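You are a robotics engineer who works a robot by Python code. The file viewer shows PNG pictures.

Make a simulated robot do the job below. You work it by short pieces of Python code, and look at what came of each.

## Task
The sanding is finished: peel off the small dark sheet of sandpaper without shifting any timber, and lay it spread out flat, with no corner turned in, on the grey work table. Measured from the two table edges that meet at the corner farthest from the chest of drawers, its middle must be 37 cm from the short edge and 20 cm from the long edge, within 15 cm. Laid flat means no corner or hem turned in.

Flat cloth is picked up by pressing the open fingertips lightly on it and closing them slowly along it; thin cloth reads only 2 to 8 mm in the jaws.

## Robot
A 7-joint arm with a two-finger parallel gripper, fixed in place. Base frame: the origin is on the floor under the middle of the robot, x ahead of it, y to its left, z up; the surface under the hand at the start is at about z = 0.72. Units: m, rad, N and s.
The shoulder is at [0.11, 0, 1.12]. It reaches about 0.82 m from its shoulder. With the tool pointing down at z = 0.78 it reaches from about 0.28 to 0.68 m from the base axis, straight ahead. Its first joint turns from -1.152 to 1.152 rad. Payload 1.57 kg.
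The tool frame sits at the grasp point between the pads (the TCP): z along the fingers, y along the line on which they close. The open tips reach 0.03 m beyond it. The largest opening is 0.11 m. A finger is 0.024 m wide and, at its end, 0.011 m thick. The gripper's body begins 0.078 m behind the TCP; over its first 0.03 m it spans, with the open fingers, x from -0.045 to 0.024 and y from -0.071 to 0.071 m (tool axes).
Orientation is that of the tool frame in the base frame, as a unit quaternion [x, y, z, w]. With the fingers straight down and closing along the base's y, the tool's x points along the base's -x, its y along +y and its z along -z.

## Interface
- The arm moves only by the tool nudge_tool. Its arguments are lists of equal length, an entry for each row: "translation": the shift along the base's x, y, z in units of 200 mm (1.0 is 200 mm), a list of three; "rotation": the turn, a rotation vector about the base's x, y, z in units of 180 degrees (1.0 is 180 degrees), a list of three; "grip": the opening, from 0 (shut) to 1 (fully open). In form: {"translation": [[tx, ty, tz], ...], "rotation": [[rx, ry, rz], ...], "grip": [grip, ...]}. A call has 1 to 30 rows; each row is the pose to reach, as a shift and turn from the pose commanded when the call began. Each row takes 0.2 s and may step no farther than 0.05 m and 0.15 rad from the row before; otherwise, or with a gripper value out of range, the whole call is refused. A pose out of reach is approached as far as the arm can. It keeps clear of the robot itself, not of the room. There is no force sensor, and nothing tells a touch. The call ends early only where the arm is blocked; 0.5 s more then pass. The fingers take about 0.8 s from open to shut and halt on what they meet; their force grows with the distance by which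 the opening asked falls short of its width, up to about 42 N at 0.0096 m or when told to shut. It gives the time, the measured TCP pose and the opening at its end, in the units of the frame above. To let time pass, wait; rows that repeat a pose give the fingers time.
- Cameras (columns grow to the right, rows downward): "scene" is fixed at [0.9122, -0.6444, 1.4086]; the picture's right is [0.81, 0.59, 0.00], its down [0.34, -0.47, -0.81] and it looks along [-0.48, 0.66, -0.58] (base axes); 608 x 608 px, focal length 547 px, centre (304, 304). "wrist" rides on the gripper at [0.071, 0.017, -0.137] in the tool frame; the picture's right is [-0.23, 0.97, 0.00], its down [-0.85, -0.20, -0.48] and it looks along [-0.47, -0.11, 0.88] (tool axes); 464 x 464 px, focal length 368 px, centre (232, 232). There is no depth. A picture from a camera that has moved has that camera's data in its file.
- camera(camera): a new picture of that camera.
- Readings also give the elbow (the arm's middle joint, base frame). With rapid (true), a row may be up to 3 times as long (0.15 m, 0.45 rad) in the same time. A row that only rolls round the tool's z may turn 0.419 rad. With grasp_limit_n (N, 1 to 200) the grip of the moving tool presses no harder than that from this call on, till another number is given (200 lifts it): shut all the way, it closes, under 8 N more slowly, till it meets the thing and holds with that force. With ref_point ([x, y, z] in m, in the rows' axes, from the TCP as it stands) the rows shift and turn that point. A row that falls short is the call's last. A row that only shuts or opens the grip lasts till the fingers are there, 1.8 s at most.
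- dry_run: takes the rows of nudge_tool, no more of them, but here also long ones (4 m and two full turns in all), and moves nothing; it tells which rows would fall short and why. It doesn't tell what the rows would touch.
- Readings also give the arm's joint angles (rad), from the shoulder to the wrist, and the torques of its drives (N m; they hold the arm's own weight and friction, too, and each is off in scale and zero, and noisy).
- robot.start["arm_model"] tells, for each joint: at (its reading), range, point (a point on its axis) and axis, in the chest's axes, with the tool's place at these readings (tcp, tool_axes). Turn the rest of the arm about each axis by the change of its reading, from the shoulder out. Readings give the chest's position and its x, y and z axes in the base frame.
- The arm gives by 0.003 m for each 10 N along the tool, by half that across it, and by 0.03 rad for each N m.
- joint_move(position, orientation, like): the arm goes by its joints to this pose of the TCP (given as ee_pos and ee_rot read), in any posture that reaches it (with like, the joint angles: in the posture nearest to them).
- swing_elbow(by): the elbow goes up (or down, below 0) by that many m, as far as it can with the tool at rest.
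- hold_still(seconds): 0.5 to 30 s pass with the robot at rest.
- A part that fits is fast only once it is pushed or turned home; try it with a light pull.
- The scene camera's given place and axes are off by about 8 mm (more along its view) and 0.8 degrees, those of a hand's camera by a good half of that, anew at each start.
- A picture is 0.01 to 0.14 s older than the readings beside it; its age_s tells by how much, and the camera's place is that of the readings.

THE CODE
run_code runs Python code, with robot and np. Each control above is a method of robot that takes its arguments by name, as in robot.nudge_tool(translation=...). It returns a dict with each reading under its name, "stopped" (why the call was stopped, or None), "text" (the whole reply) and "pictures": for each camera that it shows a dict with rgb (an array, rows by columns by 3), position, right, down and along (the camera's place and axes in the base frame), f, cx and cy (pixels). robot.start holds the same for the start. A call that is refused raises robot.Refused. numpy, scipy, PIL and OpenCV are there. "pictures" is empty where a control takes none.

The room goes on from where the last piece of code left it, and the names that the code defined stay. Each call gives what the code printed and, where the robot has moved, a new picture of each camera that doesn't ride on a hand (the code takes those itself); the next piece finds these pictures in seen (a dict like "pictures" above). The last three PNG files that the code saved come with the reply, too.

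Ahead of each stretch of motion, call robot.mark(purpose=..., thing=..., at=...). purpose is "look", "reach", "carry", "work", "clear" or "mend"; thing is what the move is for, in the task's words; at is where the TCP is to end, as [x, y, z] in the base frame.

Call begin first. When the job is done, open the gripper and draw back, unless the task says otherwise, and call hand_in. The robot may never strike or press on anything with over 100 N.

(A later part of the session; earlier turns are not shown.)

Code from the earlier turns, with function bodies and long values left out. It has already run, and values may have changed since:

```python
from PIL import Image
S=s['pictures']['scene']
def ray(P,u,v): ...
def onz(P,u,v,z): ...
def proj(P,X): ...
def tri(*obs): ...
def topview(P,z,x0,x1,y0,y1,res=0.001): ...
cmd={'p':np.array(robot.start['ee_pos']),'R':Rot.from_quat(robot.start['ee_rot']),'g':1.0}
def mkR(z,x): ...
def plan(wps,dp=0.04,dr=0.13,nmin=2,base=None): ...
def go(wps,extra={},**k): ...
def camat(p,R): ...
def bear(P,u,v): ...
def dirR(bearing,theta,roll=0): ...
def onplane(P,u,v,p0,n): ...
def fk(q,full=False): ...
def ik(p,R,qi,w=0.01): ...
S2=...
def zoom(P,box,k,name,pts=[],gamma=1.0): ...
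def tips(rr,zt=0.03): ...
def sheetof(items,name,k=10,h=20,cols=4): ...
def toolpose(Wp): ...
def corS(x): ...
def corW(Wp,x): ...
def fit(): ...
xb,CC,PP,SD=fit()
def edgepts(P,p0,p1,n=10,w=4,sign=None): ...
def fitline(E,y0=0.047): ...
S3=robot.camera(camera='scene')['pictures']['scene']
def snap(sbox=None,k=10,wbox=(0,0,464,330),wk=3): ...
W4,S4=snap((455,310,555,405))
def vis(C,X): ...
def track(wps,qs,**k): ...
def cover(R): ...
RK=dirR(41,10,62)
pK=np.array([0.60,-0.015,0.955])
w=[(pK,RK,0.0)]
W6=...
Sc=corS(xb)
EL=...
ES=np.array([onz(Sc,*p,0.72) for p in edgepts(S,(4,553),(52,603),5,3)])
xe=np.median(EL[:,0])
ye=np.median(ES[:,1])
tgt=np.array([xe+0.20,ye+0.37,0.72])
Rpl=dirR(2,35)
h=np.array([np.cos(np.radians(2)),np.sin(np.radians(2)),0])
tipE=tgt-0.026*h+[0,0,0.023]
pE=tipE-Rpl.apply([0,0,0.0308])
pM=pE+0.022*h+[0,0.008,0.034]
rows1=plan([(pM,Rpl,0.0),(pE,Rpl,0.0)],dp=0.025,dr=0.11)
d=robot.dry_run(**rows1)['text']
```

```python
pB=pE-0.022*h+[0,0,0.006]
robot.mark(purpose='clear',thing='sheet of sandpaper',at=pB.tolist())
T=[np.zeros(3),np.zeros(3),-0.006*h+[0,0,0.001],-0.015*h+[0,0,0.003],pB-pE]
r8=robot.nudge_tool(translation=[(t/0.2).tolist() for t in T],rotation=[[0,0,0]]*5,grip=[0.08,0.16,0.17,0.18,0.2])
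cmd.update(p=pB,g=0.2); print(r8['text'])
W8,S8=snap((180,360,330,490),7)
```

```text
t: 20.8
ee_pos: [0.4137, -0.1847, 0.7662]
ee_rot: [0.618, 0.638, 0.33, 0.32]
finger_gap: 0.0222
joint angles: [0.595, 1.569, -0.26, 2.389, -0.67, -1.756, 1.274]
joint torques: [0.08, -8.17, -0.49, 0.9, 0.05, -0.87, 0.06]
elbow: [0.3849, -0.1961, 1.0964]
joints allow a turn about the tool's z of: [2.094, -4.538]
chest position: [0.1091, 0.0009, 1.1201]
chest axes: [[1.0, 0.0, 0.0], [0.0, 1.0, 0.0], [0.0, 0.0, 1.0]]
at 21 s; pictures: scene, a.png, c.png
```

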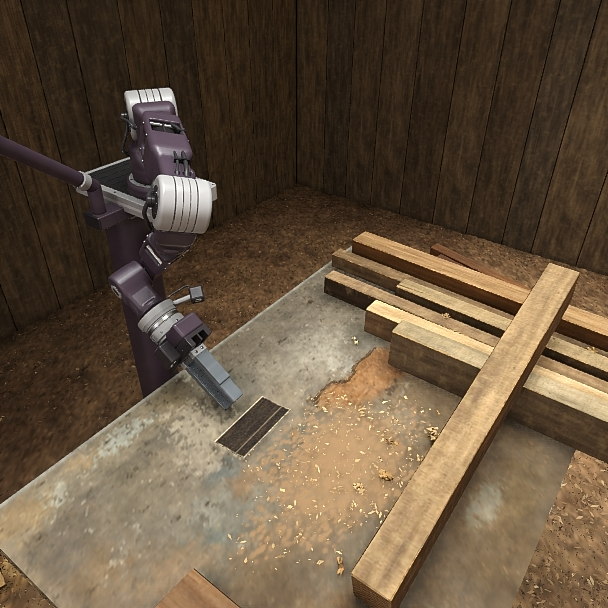

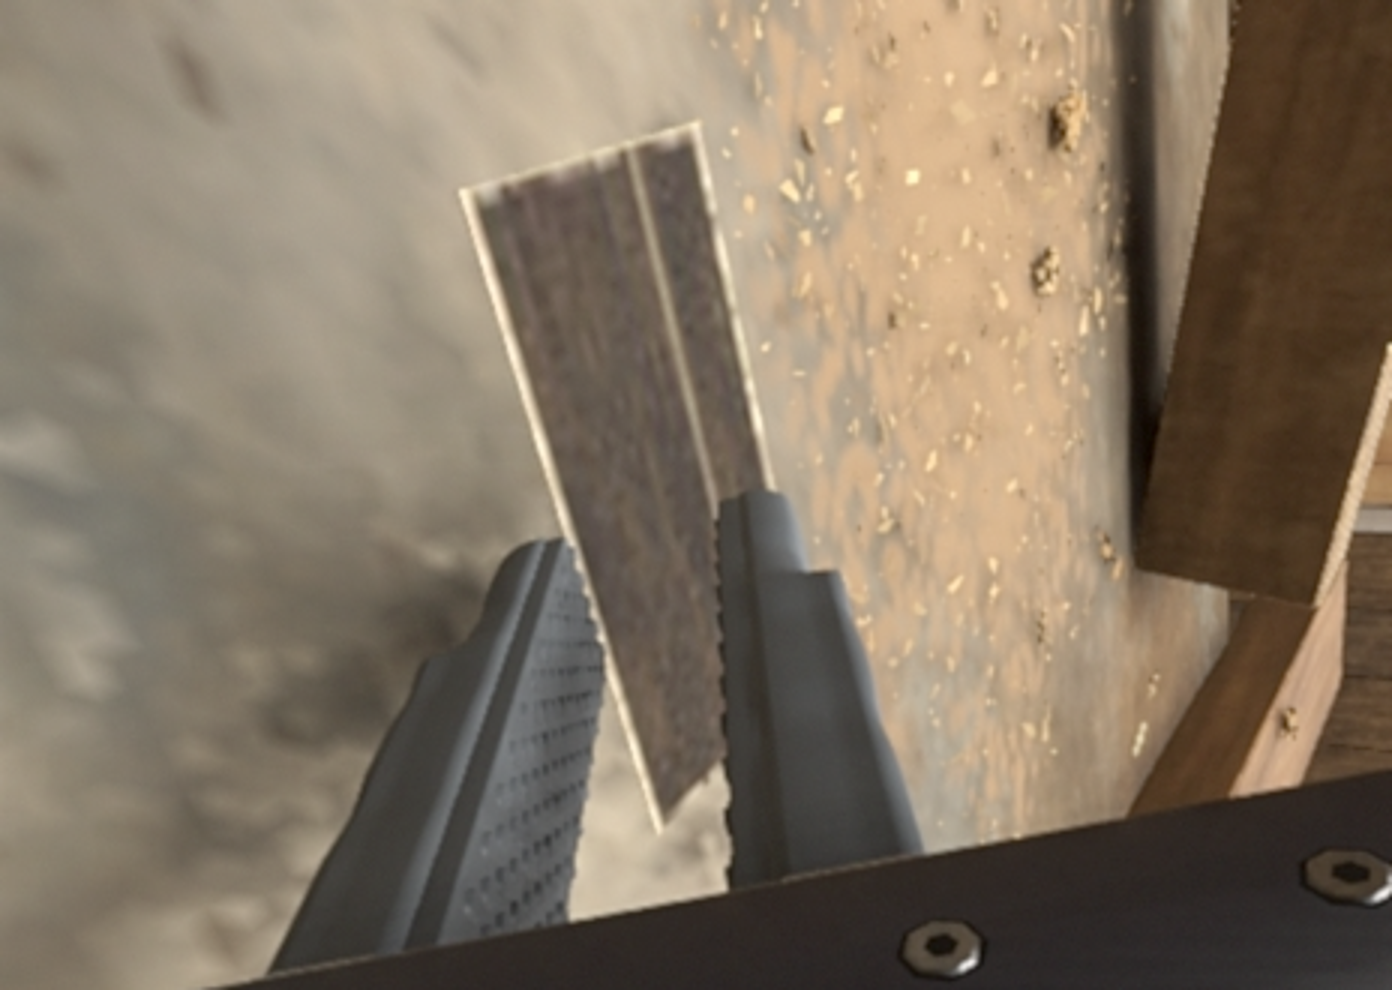

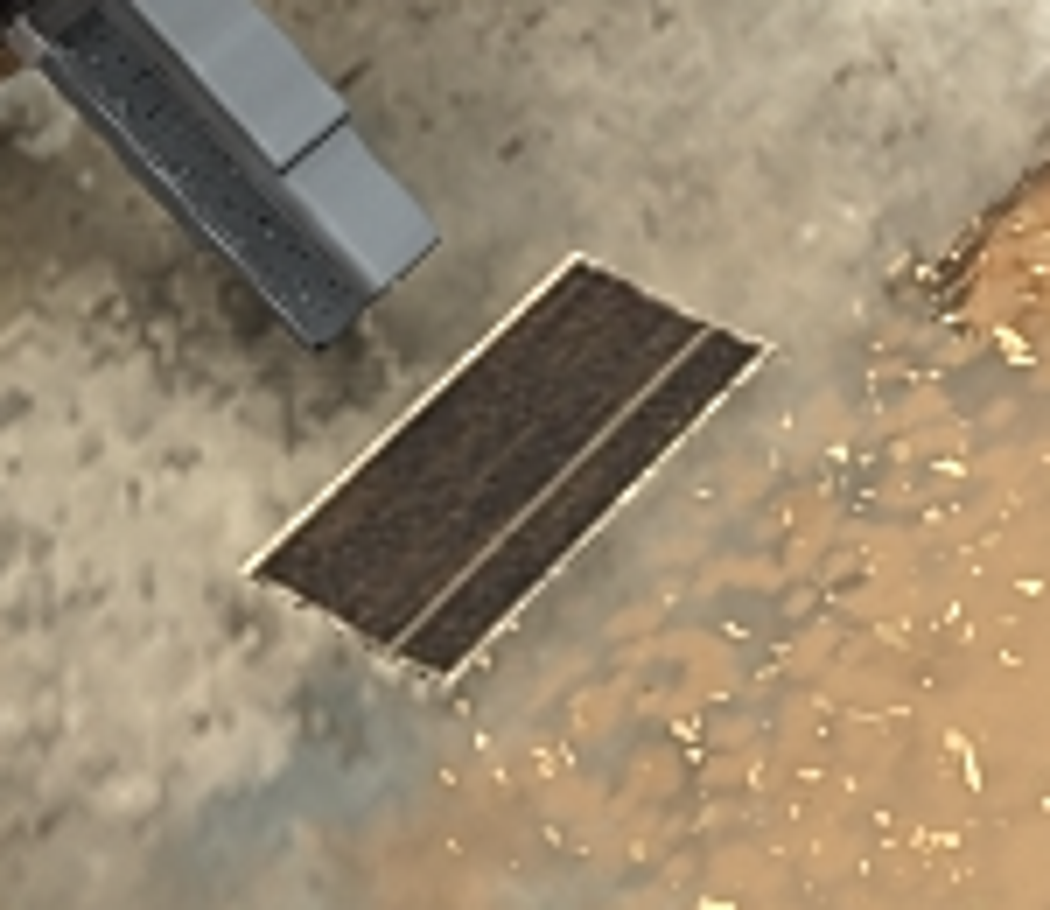

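```python
w=[(pB+[0.002,0,0.05],dirR(2,45),0.45),(np.array([0.425,-0.18,0.90]),dirR(2,62),1.0)]
d=robot.dry_run(**plan(w,dp=0.035,dr=0.11))['text']; print(d)
if 'every row' in d:
    robot.mark(purpose='clear',thing='sheet of sandpaper',at=w[-1][0].tolist())
    r9=go(w,dp=0.035,dr=0.11)
    W9,S9=snap((180,360,330,490),7)
    cs=[(240,573),(447,688),(777,347),(578,252)]
    X=np.array([onz(S8,180+u/7,360+v/7,0.722) for u,v in cs]); c=X.mean(0)
    print(X,'sides',np.linalg.norm(X-np.roll(X,1,0),axis=1),'from short edge',c[1]-ye,'from long edge',c[0]-xe)
    print('tri',tri((S8,180+240/7,360+573/7),(W8,661/3,833/3)),tri((S8,180+578/7,360+252/7),(W8,459/3,190/3)),tri((S8,180+777/7,360+347/7),(W8,699/3,121/3)))
    Image.fromarray(np.clip(np.abs(S9['rgb'].astype(int)-S['rgb'].astype(int))*3,0,255).astype(np.uint8)).resize((912,912)).save('d.png')
```

```text
every row is in reach
6 rows; stopped: None
t: 22.5
ee_pos: [0.4253, -0.1787, 0.8988]
ee_rot: [0.675, 0.698, 0.171, 0.169]
finger_gap: 0.1102
joint angles: [0.546, 0.723, -0.049, 2.515, -0.564, -0.585, 1.51]
joint torques: [0.57, -6.96, -0.08, -0.96, 0.13, -0.56, 0.01]
elbow: [0.3164, -0.1262, 1.3554]
joints allow a turn about the tool's z of: [2.793, -5.061]
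chest position: [0.1091, 0.0009, 1.1201]
chest axes: [[1.0, 0.0, 0.0], [0.0, 1.0, 0.0], [0.0, 0.0, 1.0]]
pos err [ 0.0003  0.0013 -0.0012] rot err [-0.0052  0.0031 -0.0027]
[[ 0.4536 -0.2523  0.722 ]
 [ 0.5131 -0.2487  0.722 ]
 [ 0.5093 -0.123   0.722 ]
 [ 0.4496 -0.127   0.722 ]] sides [0.1254 0.0597 0.1257 0.0598] from short edge 0.3645919079044204 from long edge 0.1952994802558874
tri (array([ 0.4517, -0.2493,  0.7181]), [0.0011, 0.0011]) (array([ 0.4468, -0.1231,  0.7176]), [0.0006, 0.0006]) (array([ 0.5086, -0.1212,  0.7207]), [0.0007, 0.0007])
at 23 s; pictures: scene, a.png, c.png, d.png
```

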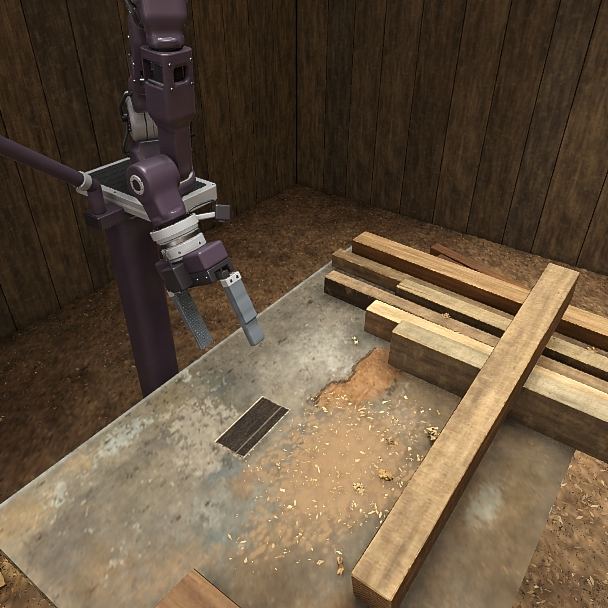

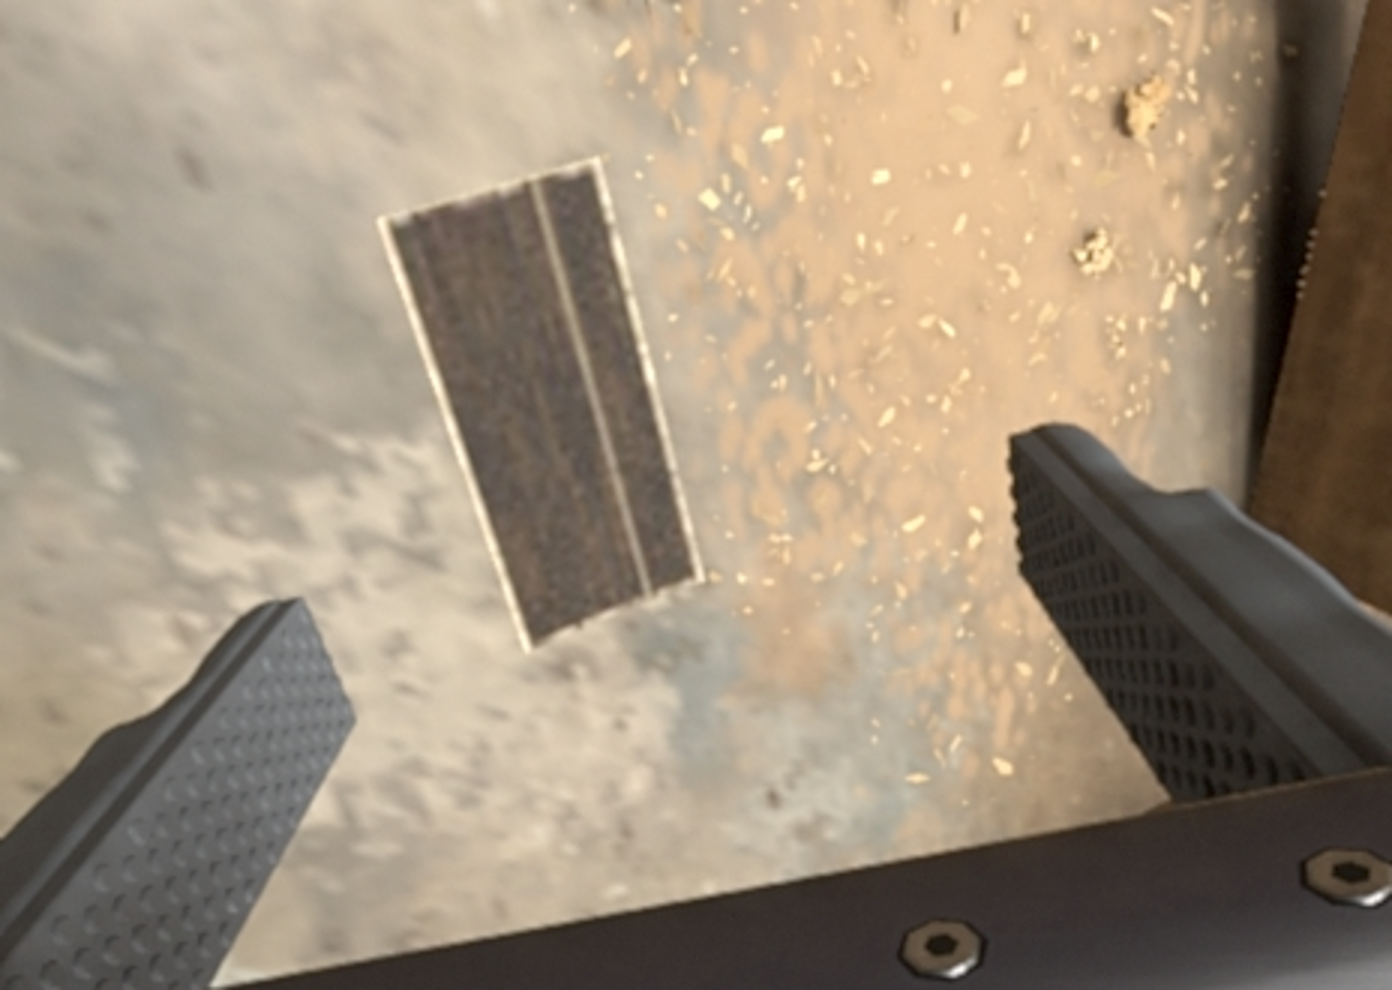

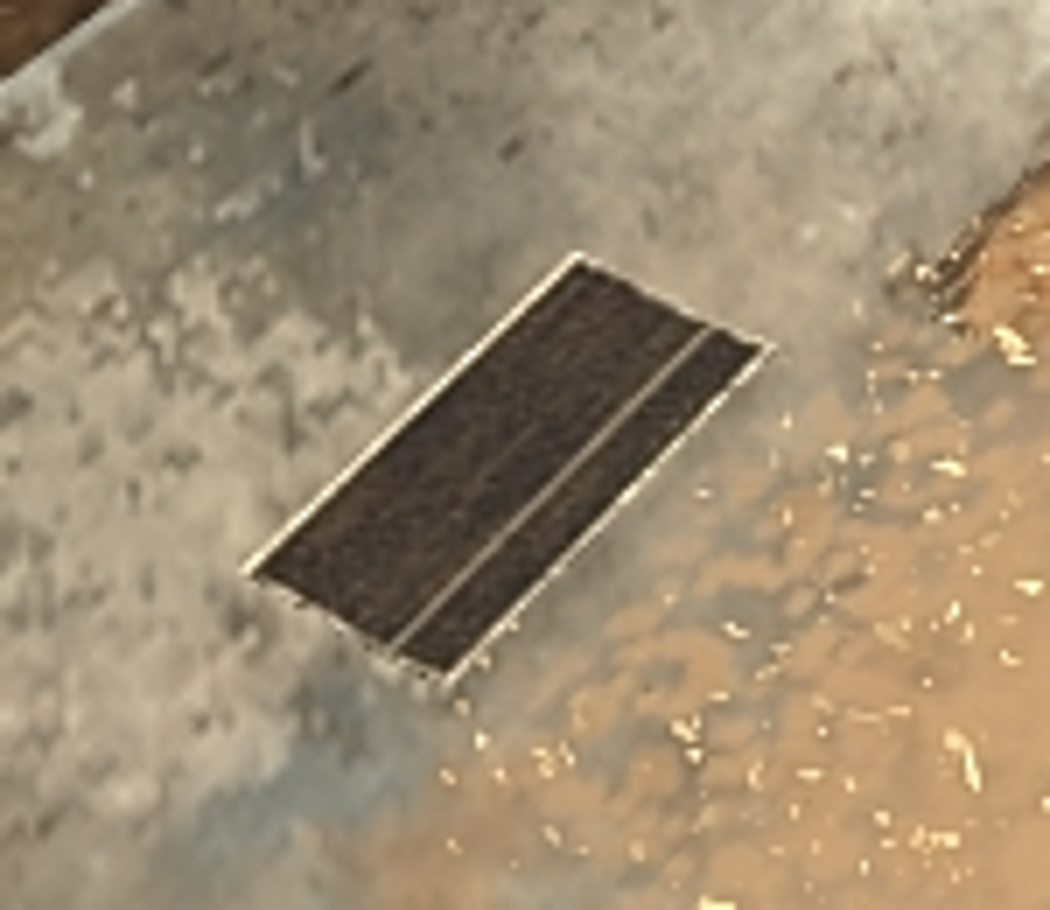

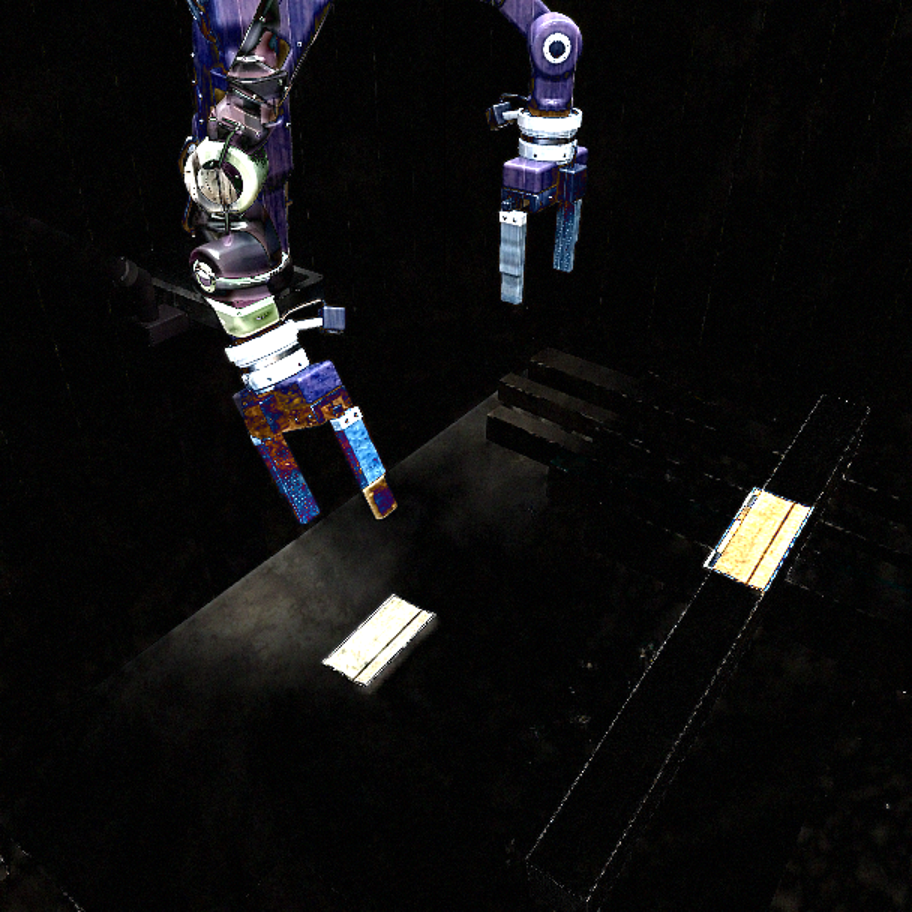

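```python
for nme,a,b in [('beam near',(356,567),(400,499)),('beam far',(525,299),(546,268)),('beam end',(355,576),(387,599)),('beam tip',(552,264),(577,272)),('t1',(400,336),(460,362)),('table',(190,365),(315,273))]:
    e0=edgepts(S,a,b,12,3); print(nme,[ (np.median(edgepts(P,a,b,12,3)-e0,axis=0)).round(2) for P in (S2,S3,S4,S9)])
```

```text
beam near [array([0., 0.]), array([0., 0.]), array([0.08, 0.05]), array([0.08, 0.05])]
beam far [array([0., 0.]), array([0., 0.]), array([0.08, 0.06]), array([0.08, 0.06])]
beam end [array([0., 0.]), array([0., 0.]), array([0., 0.]), array([-0.03,  0.04])]
beam tip [array([0., 0.]), array([0., 0.]), array([0., 0.]), array([0., 0.])]
t1 [array([0., 0.]), array([0., 0.]), array([0., 0.]), array([0., 0.])]
table [array([0., 0.]), array([0., 0.]), array([0., 0.]), array([0., 0.])]
at 23 s; pictures: none, as the robot has not moved
```

Request:
hand_in()

```text
Handed in.
```

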